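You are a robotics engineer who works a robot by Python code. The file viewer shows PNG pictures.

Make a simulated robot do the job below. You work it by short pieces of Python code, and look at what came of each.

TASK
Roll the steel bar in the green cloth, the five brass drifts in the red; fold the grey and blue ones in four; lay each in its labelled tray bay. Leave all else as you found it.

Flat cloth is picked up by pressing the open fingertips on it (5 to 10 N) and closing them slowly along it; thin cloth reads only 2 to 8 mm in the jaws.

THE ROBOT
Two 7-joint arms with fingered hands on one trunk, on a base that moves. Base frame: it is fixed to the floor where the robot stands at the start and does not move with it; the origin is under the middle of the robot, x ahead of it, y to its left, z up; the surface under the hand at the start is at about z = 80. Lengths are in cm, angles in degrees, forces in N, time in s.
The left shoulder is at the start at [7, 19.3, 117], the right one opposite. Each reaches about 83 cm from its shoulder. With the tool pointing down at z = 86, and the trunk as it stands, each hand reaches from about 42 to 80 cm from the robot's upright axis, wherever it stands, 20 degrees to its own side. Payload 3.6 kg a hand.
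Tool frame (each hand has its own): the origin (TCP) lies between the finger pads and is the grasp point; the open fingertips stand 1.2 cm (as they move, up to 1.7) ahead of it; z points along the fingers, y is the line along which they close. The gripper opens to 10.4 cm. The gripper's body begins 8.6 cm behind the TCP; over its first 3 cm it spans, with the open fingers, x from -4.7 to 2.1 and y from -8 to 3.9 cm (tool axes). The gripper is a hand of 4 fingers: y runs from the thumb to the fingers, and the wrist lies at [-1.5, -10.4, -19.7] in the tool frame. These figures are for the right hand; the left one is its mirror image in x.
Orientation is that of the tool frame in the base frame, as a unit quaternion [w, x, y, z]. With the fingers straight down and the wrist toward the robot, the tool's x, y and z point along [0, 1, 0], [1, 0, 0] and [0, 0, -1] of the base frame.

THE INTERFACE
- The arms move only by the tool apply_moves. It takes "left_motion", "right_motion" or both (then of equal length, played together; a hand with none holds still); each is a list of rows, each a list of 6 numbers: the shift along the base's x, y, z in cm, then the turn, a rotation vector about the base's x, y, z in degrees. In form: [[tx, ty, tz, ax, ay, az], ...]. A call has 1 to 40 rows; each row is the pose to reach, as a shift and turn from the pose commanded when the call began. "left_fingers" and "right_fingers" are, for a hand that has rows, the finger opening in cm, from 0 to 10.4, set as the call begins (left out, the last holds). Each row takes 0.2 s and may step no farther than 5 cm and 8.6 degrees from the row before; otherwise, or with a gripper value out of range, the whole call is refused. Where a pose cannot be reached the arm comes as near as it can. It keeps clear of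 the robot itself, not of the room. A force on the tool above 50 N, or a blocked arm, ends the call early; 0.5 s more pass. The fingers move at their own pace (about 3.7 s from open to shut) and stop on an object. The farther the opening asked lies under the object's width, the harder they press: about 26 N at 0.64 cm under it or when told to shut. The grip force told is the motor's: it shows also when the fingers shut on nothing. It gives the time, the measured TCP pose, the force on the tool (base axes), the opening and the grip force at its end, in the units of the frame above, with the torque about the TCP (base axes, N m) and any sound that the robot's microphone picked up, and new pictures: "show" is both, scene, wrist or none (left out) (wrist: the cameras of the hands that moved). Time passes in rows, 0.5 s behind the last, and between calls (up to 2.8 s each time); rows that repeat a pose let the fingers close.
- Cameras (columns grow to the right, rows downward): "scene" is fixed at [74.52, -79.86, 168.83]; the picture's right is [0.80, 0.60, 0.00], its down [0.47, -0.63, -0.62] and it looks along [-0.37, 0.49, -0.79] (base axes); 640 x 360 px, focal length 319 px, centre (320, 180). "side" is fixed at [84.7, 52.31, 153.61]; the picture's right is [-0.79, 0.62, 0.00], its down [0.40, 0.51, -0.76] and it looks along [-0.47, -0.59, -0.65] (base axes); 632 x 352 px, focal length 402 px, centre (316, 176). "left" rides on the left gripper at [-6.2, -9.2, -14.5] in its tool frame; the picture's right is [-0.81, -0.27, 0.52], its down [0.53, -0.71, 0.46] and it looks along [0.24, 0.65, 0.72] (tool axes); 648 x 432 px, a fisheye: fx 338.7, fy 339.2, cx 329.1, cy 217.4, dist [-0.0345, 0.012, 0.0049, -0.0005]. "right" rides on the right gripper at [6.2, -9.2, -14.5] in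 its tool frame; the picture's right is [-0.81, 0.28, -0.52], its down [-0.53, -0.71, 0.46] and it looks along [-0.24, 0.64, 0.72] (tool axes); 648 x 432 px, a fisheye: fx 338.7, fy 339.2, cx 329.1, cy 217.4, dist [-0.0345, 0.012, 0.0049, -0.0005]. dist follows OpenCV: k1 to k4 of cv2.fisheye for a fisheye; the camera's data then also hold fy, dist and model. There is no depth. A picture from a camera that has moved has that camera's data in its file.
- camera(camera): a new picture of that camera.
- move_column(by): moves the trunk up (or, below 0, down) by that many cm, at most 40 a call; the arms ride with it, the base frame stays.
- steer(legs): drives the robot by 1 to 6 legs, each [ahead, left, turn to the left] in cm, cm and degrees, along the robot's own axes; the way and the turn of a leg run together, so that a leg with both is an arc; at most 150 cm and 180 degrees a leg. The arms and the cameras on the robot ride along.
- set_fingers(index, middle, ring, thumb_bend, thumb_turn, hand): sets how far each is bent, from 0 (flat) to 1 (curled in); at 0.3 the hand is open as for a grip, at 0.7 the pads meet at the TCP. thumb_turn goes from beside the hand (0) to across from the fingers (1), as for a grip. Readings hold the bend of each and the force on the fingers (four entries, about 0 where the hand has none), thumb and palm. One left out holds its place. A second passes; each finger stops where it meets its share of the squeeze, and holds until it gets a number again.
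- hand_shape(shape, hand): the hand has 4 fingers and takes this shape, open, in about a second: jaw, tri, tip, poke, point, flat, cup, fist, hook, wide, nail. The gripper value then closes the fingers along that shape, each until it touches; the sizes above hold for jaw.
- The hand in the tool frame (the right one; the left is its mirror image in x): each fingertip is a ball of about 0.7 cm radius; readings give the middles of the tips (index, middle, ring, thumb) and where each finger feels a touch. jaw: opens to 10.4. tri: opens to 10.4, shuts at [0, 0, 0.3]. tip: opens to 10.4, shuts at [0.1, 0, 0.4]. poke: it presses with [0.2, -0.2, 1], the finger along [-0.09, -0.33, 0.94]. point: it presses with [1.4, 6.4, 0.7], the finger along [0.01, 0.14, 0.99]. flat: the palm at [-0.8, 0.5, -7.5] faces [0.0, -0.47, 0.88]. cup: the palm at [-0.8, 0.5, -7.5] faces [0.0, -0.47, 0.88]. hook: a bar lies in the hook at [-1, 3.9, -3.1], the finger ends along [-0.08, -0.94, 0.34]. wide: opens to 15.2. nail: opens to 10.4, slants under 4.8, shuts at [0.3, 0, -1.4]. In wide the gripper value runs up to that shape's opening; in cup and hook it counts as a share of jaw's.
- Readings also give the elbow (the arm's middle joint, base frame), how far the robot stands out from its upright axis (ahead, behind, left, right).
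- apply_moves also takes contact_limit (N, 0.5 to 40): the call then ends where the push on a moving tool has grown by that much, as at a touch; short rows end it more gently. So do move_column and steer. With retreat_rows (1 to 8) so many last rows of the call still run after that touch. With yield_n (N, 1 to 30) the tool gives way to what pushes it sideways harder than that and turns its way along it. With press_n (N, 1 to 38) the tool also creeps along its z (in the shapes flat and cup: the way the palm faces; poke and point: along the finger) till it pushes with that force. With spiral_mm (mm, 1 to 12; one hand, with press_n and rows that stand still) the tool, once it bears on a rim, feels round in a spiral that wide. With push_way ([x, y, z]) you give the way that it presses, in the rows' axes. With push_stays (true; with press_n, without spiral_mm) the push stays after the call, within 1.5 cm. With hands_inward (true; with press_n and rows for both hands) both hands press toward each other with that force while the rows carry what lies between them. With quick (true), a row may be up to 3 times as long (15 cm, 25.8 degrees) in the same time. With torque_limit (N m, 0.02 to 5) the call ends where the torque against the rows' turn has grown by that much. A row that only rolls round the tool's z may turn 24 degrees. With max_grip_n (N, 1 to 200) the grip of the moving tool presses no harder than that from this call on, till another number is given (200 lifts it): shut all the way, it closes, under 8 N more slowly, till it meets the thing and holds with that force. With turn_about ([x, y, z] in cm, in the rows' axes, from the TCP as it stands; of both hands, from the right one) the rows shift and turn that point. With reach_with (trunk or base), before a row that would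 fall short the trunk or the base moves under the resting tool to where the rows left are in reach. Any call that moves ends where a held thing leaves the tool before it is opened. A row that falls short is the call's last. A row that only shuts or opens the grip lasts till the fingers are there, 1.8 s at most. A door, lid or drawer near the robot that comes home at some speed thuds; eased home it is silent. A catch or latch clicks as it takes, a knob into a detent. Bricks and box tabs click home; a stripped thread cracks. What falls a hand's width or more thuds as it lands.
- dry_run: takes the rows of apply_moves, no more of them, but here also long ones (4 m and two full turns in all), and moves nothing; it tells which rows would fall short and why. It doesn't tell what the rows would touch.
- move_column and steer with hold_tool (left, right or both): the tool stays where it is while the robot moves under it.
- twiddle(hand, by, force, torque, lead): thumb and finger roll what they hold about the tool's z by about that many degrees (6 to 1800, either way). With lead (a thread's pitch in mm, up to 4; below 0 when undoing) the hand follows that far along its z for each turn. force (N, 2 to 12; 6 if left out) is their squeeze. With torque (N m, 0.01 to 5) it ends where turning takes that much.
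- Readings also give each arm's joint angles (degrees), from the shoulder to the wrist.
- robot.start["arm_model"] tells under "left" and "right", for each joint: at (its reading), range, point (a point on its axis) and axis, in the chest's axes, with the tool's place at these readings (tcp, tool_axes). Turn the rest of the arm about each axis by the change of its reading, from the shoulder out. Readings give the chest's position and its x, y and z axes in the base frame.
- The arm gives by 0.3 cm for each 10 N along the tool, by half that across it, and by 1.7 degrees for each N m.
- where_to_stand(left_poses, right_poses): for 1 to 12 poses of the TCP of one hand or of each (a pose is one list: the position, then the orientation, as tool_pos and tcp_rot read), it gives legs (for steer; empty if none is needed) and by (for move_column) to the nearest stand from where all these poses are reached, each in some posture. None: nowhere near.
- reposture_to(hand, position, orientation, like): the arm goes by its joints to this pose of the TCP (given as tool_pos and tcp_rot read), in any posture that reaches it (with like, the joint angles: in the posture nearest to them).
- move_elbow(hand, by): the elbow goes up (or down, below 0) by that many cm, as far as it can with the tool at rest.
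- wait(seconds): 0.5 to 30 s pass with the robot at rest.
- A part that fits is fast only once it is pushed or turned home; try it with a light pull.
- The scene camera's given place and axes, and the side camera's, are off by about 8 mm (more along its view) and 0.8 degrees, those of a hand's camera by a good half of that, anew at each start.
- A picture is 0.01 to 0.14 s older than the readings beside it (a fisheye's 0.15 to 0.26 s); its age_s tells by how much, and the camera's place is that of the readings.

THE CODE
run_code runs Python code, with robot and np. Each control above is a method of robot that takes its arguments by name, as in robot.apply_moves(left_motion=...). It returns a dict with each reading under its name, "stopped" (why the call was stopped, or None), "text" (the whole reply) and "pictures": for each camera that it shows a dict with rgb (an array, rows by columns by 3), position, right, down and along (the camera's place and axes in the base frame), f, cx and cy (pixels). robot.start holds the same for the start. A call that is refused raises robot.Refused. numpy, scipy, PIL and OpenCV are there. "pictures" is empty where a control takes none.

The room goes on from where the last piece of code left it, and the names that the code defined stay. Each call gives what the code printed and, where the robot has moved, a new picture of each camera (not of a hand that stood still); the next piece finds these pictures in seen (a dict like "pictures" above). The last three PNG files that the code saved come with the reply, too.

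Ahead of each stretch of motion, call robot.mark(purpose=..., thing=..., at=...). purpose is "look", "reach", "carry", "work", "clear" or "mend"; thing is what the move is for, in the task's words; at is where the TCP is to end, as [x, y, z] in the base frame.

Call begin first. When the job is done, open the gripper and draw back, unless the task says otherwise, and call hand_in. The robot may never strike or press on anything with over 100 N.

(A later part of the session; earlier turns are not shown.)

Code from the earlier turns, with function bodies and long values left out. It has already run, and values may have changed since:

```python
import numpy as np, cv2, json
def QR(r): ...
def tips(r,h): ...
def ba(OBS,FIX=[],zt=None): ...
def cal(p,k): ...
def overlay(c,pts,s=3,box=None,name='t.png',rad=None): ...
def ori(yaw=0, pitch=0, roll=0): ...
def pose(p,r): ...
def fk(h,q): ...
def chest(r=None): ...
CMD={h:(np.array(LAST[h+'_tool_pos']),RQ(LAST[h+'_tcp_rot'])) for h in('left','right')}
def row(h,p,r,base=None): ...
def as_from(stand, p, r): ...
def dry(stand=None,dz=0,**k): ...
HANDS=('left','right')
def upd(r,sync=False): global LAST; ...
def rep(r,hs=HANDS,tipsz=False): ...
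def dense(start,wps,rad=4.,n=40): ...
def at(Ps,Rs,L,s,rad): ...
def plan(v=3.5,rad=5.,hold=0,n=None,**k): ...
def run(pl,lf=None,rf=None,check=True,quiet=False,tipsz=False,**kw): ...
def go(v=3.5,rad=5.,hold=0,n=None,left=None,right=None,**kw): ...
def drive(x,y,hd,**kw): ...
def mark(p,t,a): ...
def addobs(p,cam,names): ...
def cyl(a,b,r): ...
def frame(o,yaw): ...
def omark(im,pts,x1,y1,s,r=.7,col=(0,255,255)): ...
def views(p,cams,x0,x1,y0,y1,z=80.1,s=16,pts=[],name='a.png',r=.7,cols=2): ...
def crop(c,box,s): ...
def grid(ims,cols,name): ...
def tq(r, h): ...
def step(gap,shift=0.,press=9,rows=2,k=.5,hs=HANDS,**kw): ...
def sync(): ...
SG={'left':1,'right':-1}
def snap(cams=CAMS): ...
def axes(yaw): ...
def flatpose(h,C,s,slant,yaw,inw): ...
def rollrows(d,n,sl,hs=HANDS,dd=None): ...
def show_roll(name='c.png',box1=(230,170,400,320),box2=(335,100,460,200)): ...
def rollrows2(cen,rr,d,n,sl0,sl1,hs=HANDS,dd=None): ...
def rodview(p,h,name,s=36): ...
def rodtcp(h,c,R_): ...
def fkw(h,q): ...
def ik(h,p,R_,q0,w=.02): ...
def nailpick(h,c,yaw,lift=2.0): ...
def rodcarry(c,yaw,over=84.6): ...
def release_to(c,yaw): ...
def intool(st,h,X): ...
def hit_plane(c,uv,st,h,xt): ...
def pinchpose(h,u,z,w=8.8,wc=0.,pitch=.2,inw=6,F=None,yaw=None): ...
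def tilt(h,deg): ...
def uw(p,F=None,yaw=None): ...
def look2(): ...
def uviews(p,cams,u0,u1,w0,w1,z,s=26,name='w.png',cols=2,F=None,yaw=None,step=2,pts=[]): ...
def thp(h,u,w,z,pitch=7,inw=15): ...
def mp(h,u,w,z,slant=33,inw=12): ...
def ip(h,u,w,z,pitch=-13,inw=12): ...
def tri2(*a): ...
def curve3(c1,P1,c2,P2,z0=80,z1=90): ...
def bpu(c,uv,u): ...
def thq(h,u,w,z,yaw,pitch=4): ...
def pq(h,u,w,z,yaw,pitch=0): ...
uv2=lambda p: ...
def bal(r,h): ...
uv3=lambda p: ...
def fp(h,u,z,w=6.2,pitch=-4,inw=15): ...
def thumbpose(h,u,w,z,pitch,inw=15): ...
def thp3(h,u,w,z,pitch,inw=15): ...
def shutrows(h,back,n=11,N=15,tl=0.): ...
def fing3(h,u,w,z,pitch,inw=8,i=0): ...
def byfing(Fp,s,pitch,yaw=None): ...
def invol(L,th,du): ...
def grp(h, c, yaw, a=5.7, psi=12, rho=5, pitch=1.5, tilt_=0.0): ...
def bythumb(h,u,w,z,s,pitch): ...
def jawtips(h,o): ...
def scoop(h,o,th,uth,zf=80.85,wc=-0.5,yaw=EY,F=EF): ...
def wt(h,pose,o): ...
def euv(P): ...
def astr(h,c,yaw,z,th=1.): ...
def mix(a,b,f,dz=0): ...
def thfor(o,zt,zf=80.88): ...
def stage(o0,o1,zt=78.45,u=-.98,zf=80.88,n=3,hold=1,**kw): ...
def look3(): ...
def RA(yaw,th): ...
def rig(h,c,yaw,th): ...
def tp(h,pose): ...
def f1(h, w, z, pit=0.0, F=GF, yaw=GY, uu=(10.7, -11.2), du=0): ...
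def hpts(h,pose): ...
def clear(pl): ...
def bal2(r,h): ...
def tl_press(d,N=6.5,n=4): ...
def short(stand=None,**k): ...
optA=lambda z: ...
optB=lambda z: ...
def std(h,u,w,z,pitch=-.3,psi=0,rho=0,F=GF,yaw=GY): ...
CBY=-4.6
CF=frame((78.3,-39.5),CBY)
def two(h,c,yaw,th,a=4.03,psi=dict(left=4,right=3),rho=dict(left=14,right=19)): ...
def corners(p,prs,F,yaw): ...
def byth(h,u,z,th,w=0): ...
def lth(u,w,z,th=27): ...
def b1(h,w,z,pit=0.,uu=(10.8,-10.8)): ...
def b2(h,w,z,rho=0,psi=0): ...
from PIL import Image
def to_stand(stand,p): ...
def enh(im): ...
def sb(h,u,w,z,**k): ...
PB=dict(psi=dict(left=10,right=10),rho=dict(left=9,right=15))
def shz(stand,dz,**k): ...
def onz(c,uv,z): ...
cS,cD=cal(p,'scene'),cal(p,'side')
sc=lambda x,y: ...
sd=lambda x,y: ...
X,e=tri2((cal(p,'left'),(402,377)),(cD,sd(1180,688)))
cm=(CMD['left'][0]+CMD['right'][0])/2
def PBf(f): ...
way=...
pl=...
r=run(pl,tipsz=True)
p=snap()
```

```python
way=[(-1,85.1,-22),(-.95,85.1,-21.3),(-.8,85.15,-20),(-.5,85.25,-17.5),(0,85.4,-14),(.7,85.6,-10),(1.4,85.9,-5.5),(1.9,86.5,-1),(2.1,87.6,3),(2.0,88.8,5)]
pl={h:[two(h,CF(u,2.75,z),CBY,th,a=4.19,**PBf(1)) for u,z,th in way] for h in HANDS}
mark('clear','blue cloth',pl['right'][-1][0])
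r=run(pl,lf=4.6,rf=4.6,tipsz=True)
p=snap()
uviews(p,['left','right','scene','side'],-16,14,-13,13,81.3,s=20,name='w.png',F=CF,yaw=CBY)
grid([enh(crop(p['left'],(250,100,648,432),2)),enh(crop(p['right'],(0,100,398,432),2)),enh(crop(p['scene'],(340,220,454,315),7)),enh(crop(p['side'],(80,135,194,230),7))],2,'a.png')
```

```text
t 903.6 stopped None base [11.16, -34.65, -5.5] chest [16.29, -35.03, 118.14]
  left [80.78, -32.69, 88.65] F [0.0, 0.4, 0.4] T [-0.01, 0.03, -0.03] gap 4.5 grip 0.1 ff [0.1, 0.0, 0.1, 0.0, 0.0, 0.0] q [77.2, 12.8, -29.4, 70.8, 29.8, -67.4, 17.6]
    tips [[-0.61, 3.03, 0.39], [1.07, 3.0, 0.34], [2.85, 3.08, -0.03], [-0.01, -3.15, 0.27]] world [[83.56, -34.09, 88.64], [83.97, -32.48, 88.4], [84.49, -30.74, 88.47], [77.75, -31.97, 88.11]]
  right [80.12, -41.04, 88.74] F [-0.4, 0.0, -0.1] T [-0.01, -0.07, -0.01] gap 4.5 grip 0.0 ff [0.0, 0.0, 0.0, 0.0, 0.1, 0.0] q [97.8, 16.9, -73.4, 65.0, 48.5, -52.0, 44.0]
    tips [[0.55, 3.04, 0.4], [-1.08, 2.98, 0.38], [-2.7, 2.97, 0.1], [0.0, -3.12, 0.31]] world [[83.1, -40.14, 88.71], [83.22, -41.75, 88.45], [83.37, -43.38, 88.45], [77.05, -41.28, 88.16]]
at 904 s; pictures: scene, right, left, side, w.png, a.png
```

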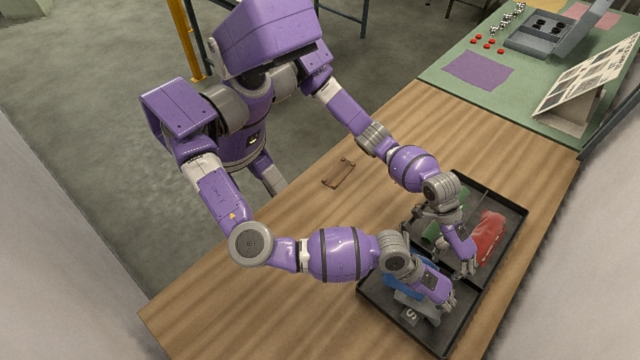

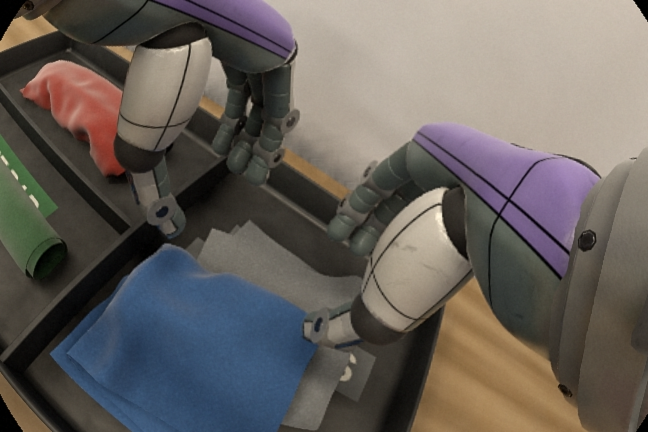

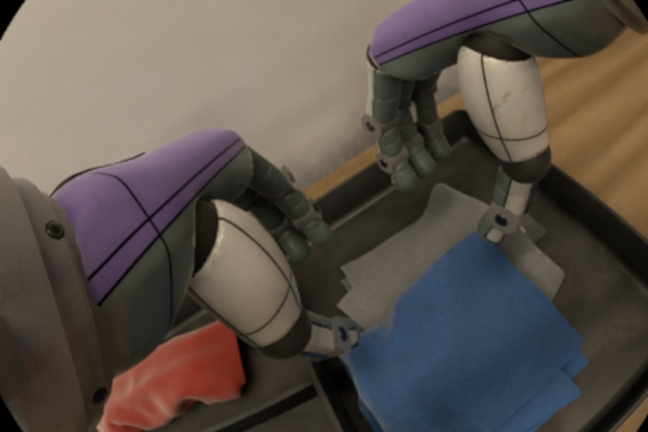

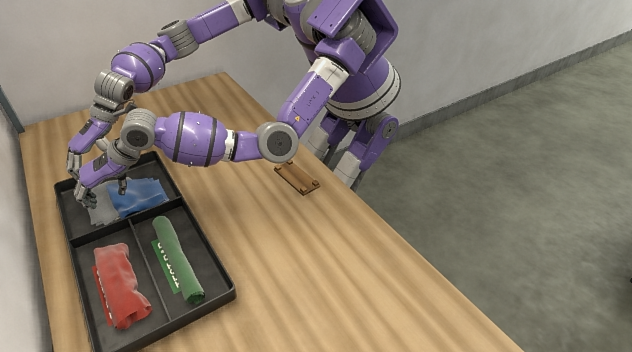

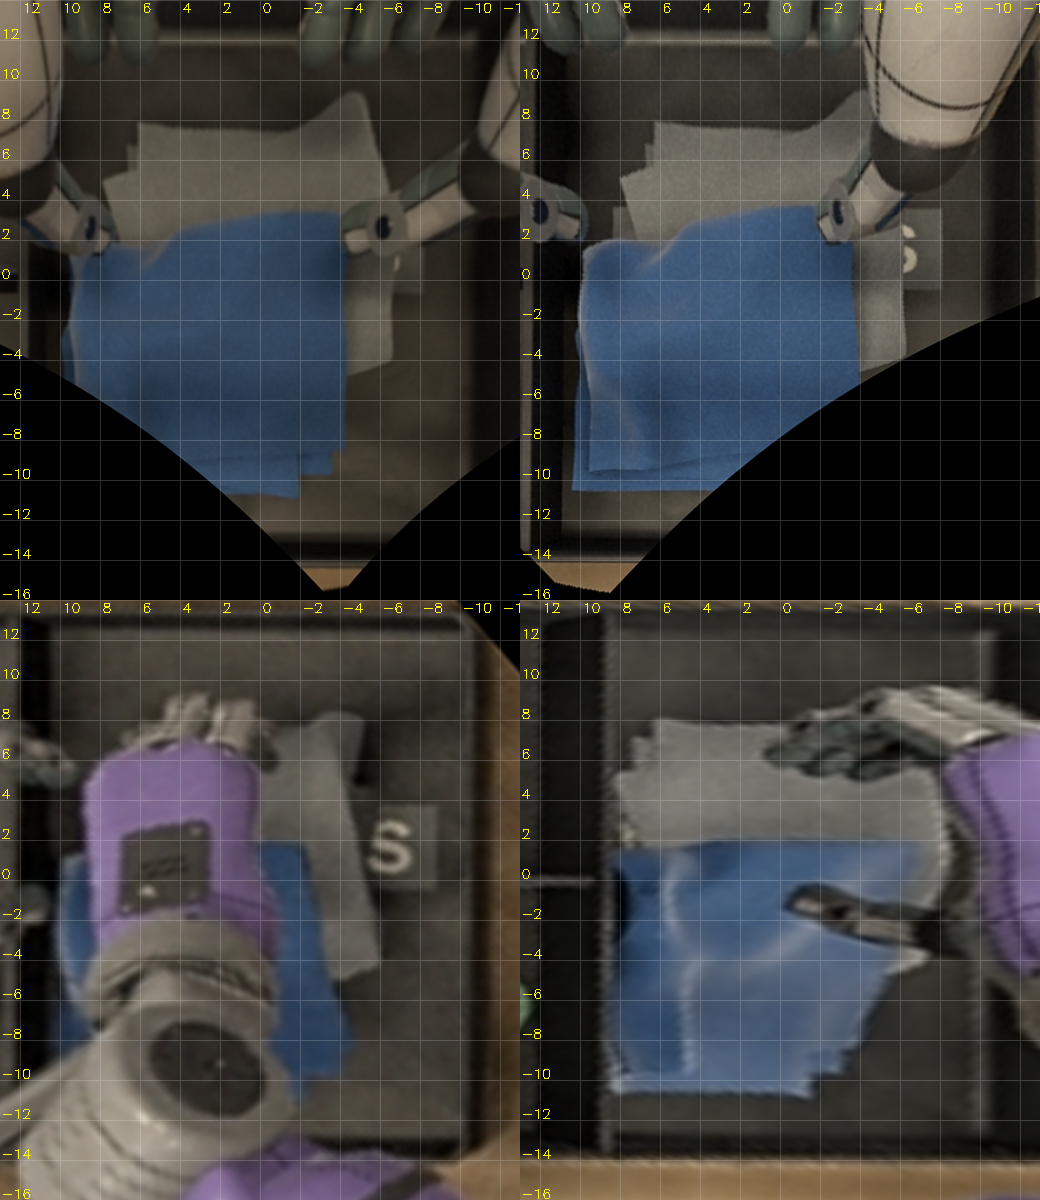

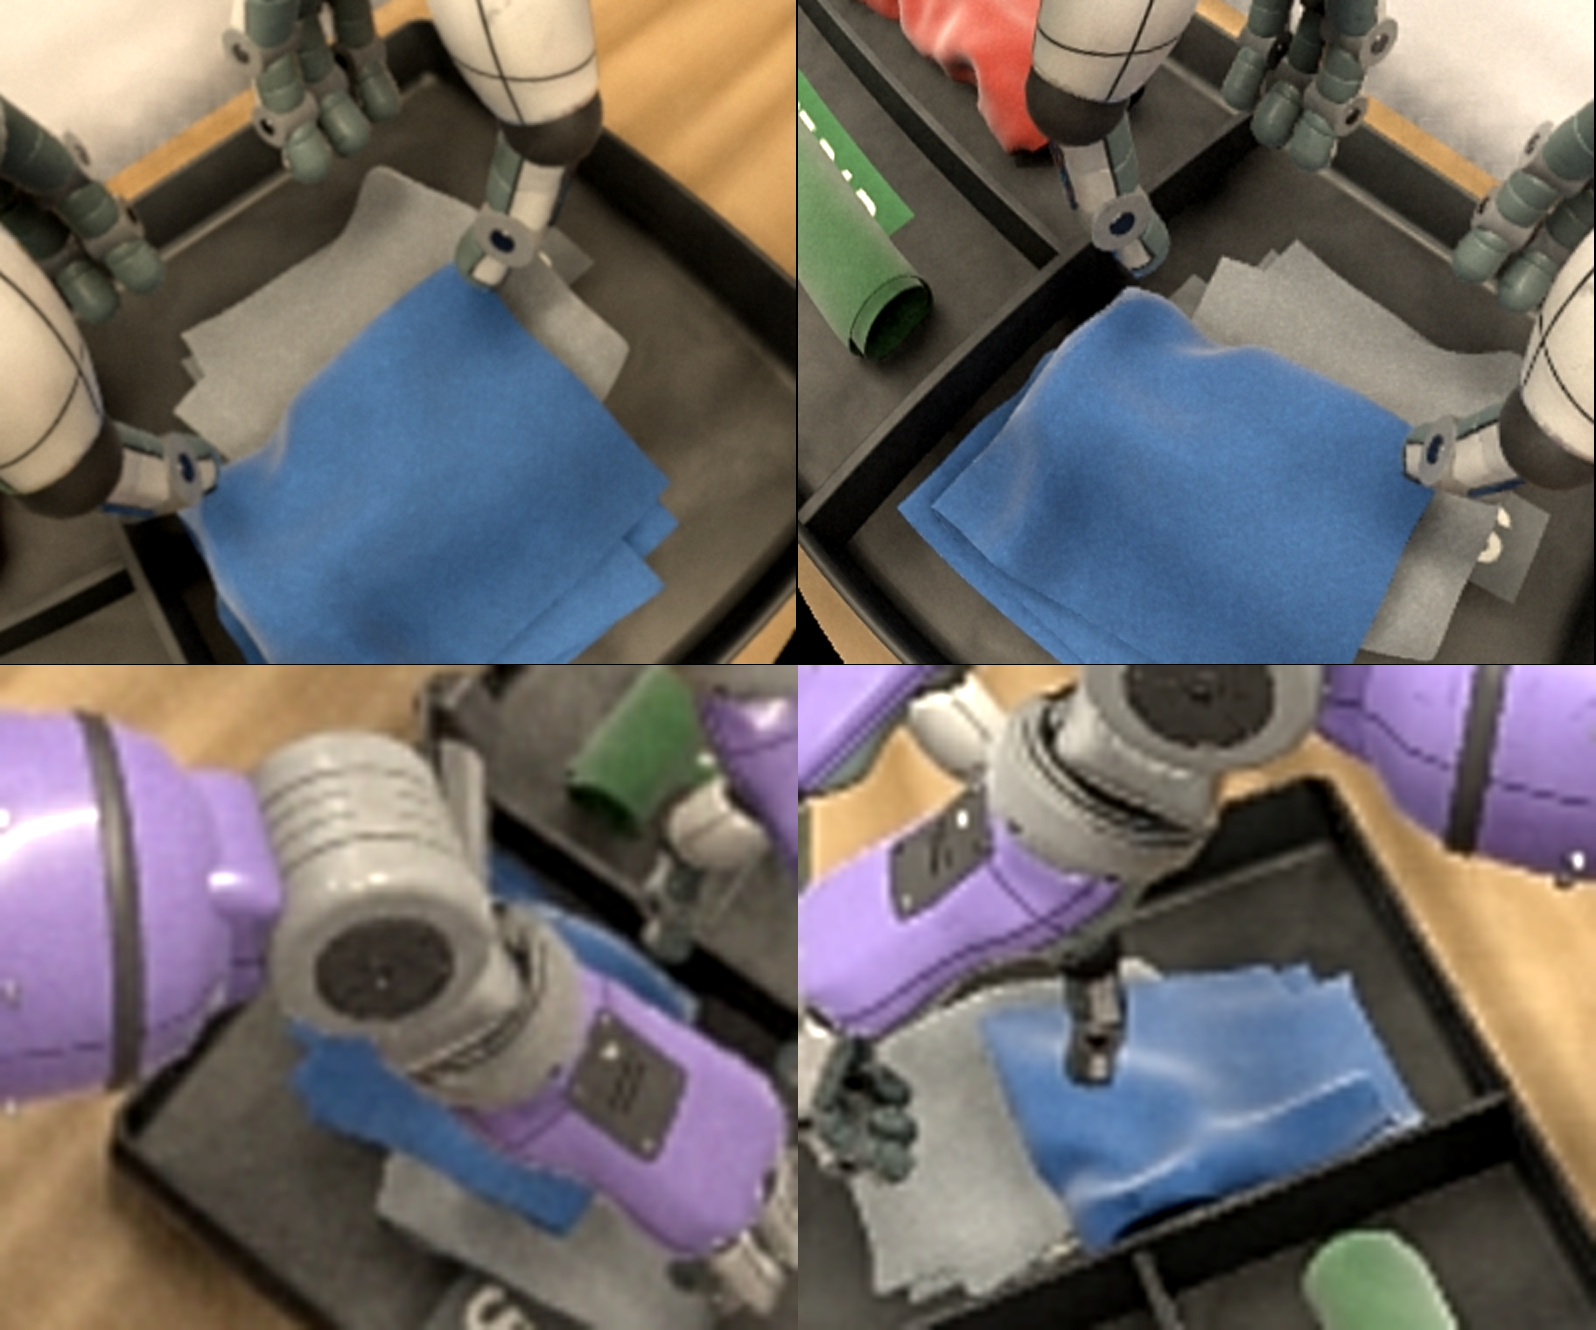

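```python
sync()
tg={'left':std('left',-15,17,101,pitch=8,F=CF,yaw=CBY),'right':std('right',-15,-9,101,pitch=8,F=CF,yaw=CBY)}
mid={h:(CMD[h][0]+[-1.5,1.5*SG[h],6.5],mix(CMD[h],tg[h],.25)[1]) for h in HANDS}
pl=plan(4.,5,**{h:[mid[h],tg[h]] for h in HANDS});print(clear(pl),short(None,**pl))
assert min(clear(pl))>.8
mark('clear','blue cloth',tg['right'][0])
r=run(pl,lf=10.4,rf=10.4);print(r['left_elbow'],r['right_elbow'])
p=snap()
uviews(p,['left','right','scene','side'],-16,16,-14,44,81.3,s=13,name='w.png',F=CF,yaw=CBY)
grid([enh(p['left']['rgb']),enh(p['right']['rgb'])],2,'a.png')
grid([enh(crop(p['scene'],(345,160,545,360),4)),enh(crop(p['side'],(40,140,252,352),3.77))],2,'b.png')
```

```text
[1.0, 1.3, 2.0, 3.3, 4.9, 6.4, 7.9, 9.1, 9.6] ['every row is in reach']
t 905.9 stopped None base [11.16, -34.65, -5.5] chest [16.3, -35.04, 118.12]
  left [64.8, -21.33, 101.04] F [0.2, 0.1, 0.3] T [0.01, 0.05, -0.02] gap 9.65 grip 0.0 ff [0.0, 0.0, 0.1, 0.0, 0.0, 0.0] q [68.0, 32.5, -21.5, 126.6, 28.7, -106.5, 36.8]
  right [62.71, -47.33, 100.99] F [-0.6, -0.1, 0.0] T [-0.01, -0.06, 0.01] gap 9.9 grip 0.0 ff [0.0, 0.1, 0.0, 0.1, 0.0, 0.0] q [105.7, 39.8, -72.3, 122.7, 43.2, -92.5, 74.1]
[40.6, -2.0, 98.4] [39.9, -74.4, 112.6]
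at 908 s; pictures: scene, right, left, side, w.png, a.png, b.png
```

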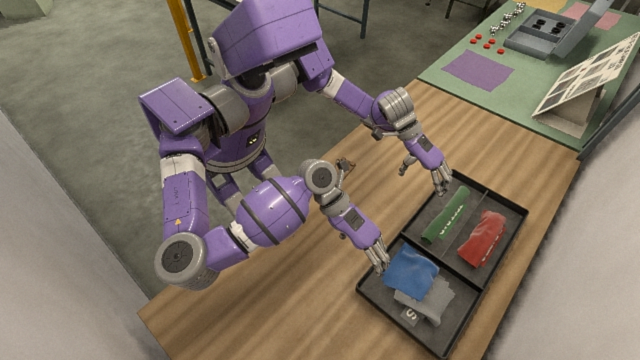

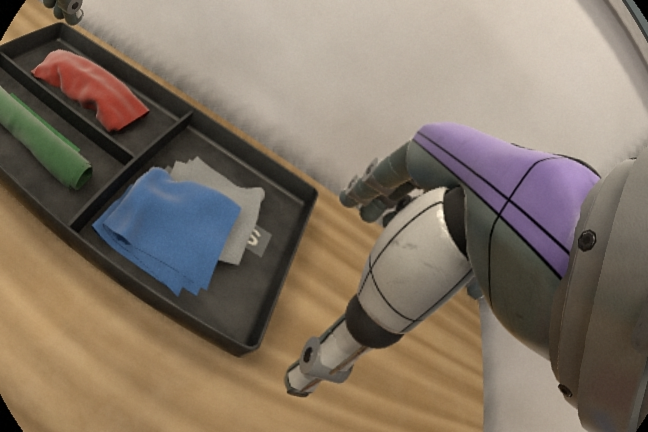

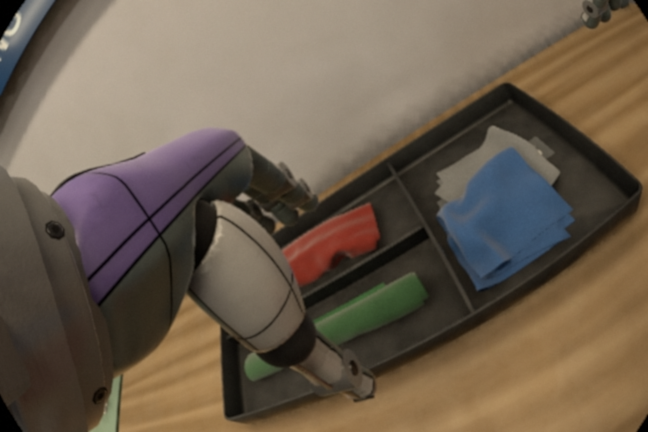

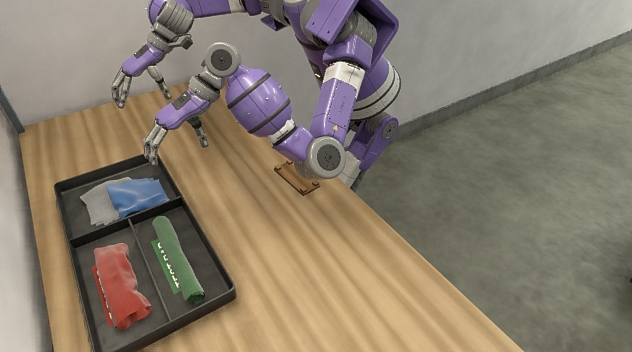

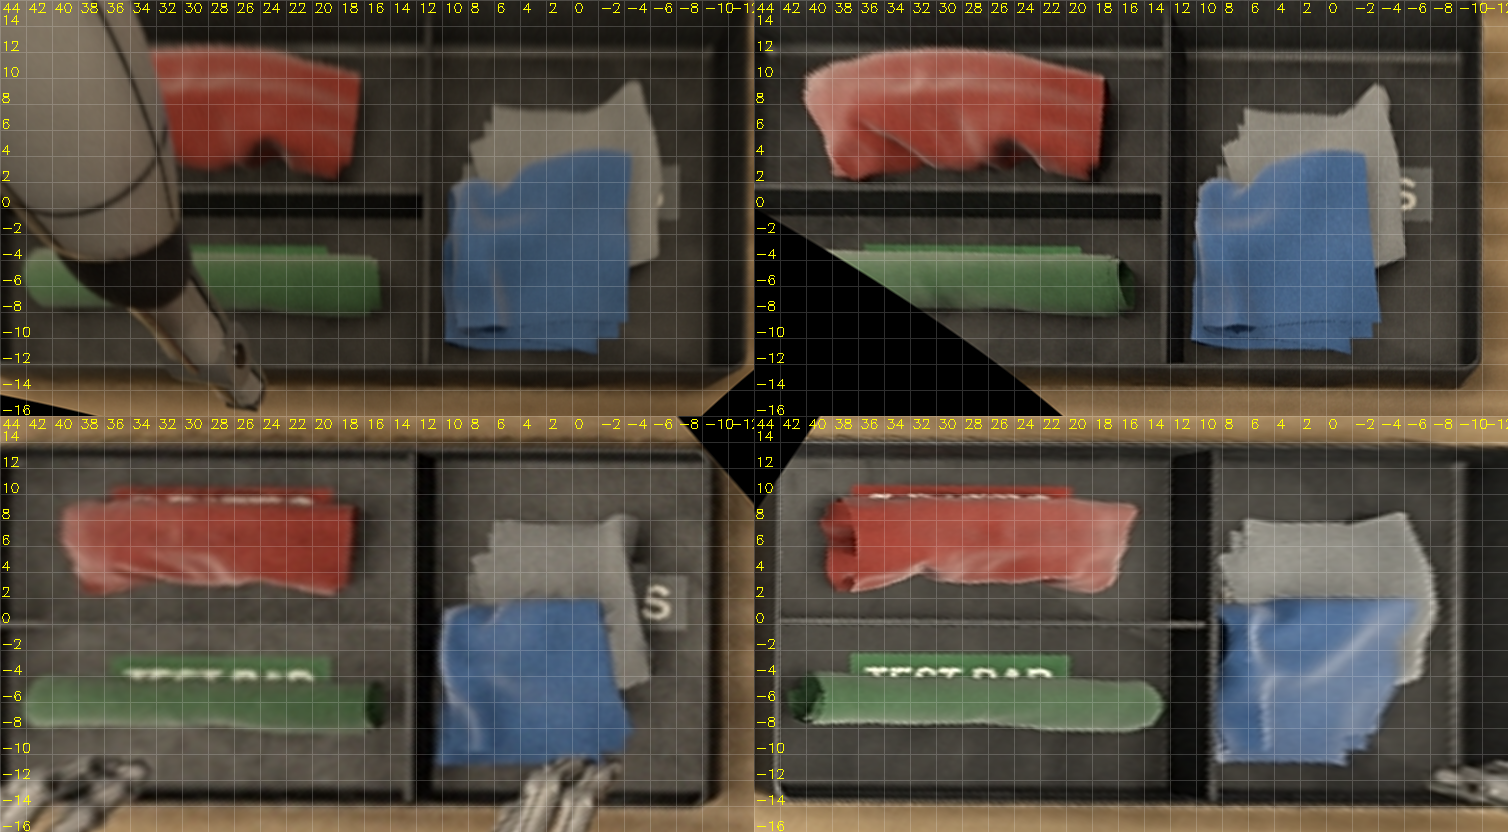

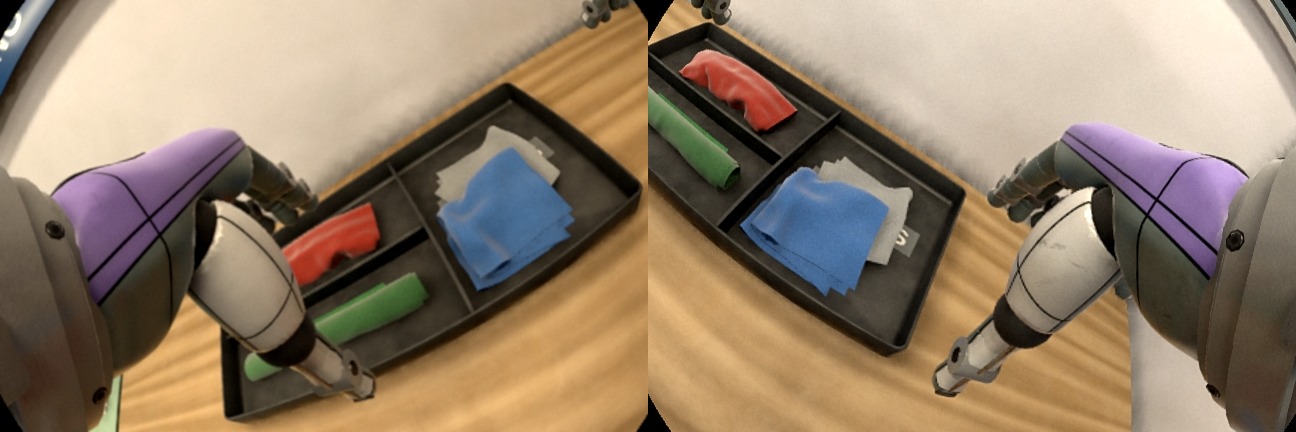

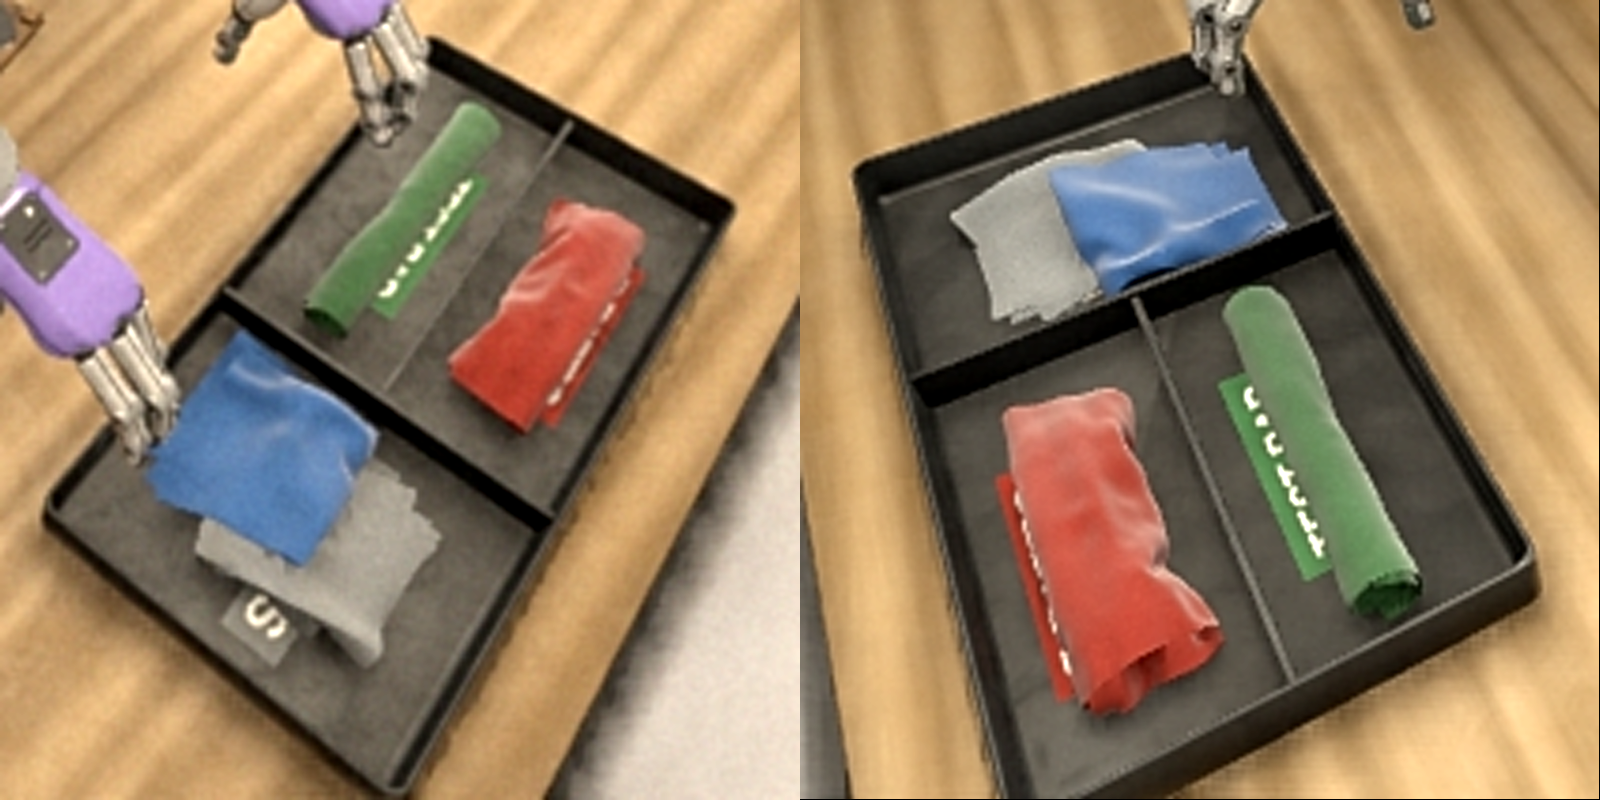

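```python
S=robot.start['pictures']
p=snap()
up=lambda im:cv2.resize(im,(960,540),interpolation=cv2.INTER_CUBIC)
grid([up(S['scene']['rgb']),up(p['scene']['rgb']),up(S['side']['rgb']),up(p['side']['rgb'])],2,'a.png')
cS,cD=cal(p,'scene'),cal(p,'side')
sc=lambda x,y:(345+x/4,160+y/4); sd=lambda x,y:(40+(x-800)/3.77,140+y/3.77)
for nm,a,b in(('blue fold right end',sc(305,565),sd(1050,170)),('blue fold left end',sc(378,428),sd(1105,293)),('grey tube end',sc(372,662),sd(950,213)),('grey corner',sc(441,537),sd(993,318))):
    X,e=tri2((cS,a),(cD,b));print(nm,uw(X,CF,CBY).round(1),e)
corners(p,[((512,148),(240,208)),((492,127),(262,189))],CF,CBY)
grid([enh(crop(p['right'],(70,130,290,320),4)),enh(crop(p['left'],(410,110,630,300),4))],2,'b.png')
```

```text
blue fold right end [ 1.7 -3.1 84. ] [np.float64(0.19), np.float64(0.19)]
blue fold left end [ 1.2  9.4 82.5] [np.float64(0.17), np.float64(0.17)]
grey tube end [ 8.3 -4.8 82.1] [np.float64(0.03), np.float64(0.03)]
grey corner [ 8.   6.  81.1] [np.float64(0.03), np.float64(0.03)]
[ 0.79 -2.88 84.69] [0.06 0.06]
[ 7.37 -4.01 83.11] [0. 0.]
at 911 s; pictures: a.png, b.png
```

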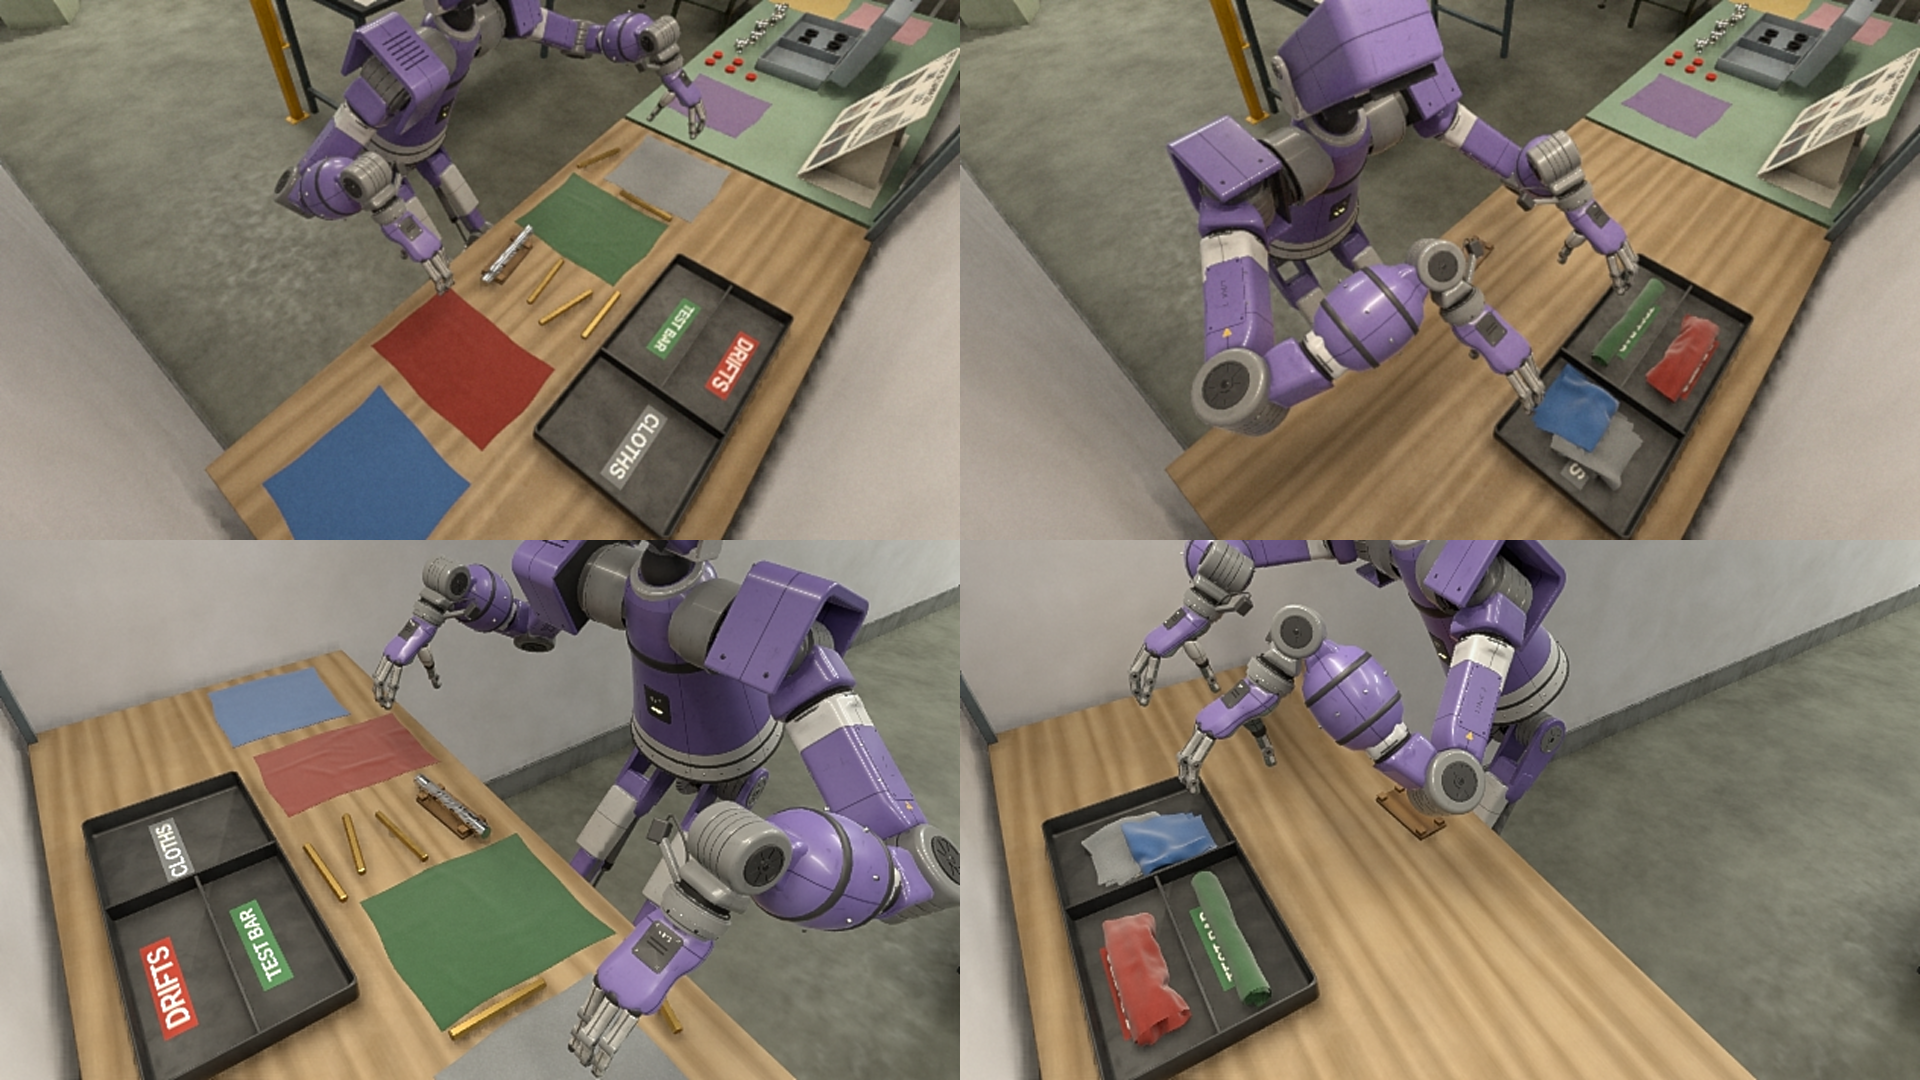

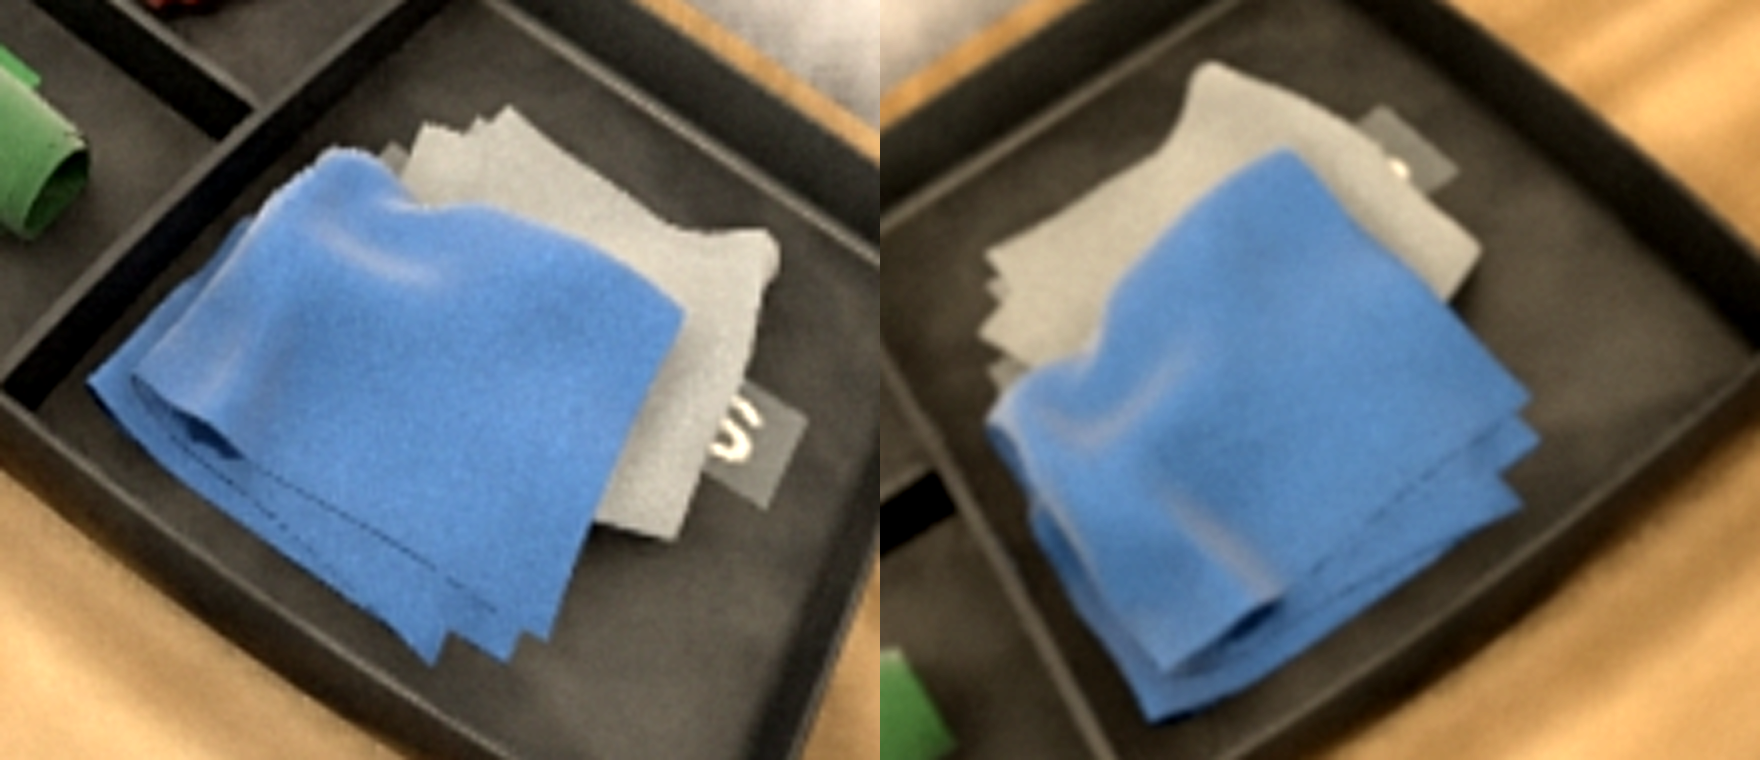

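Request:
hand_in()

```text
Handed in.
```

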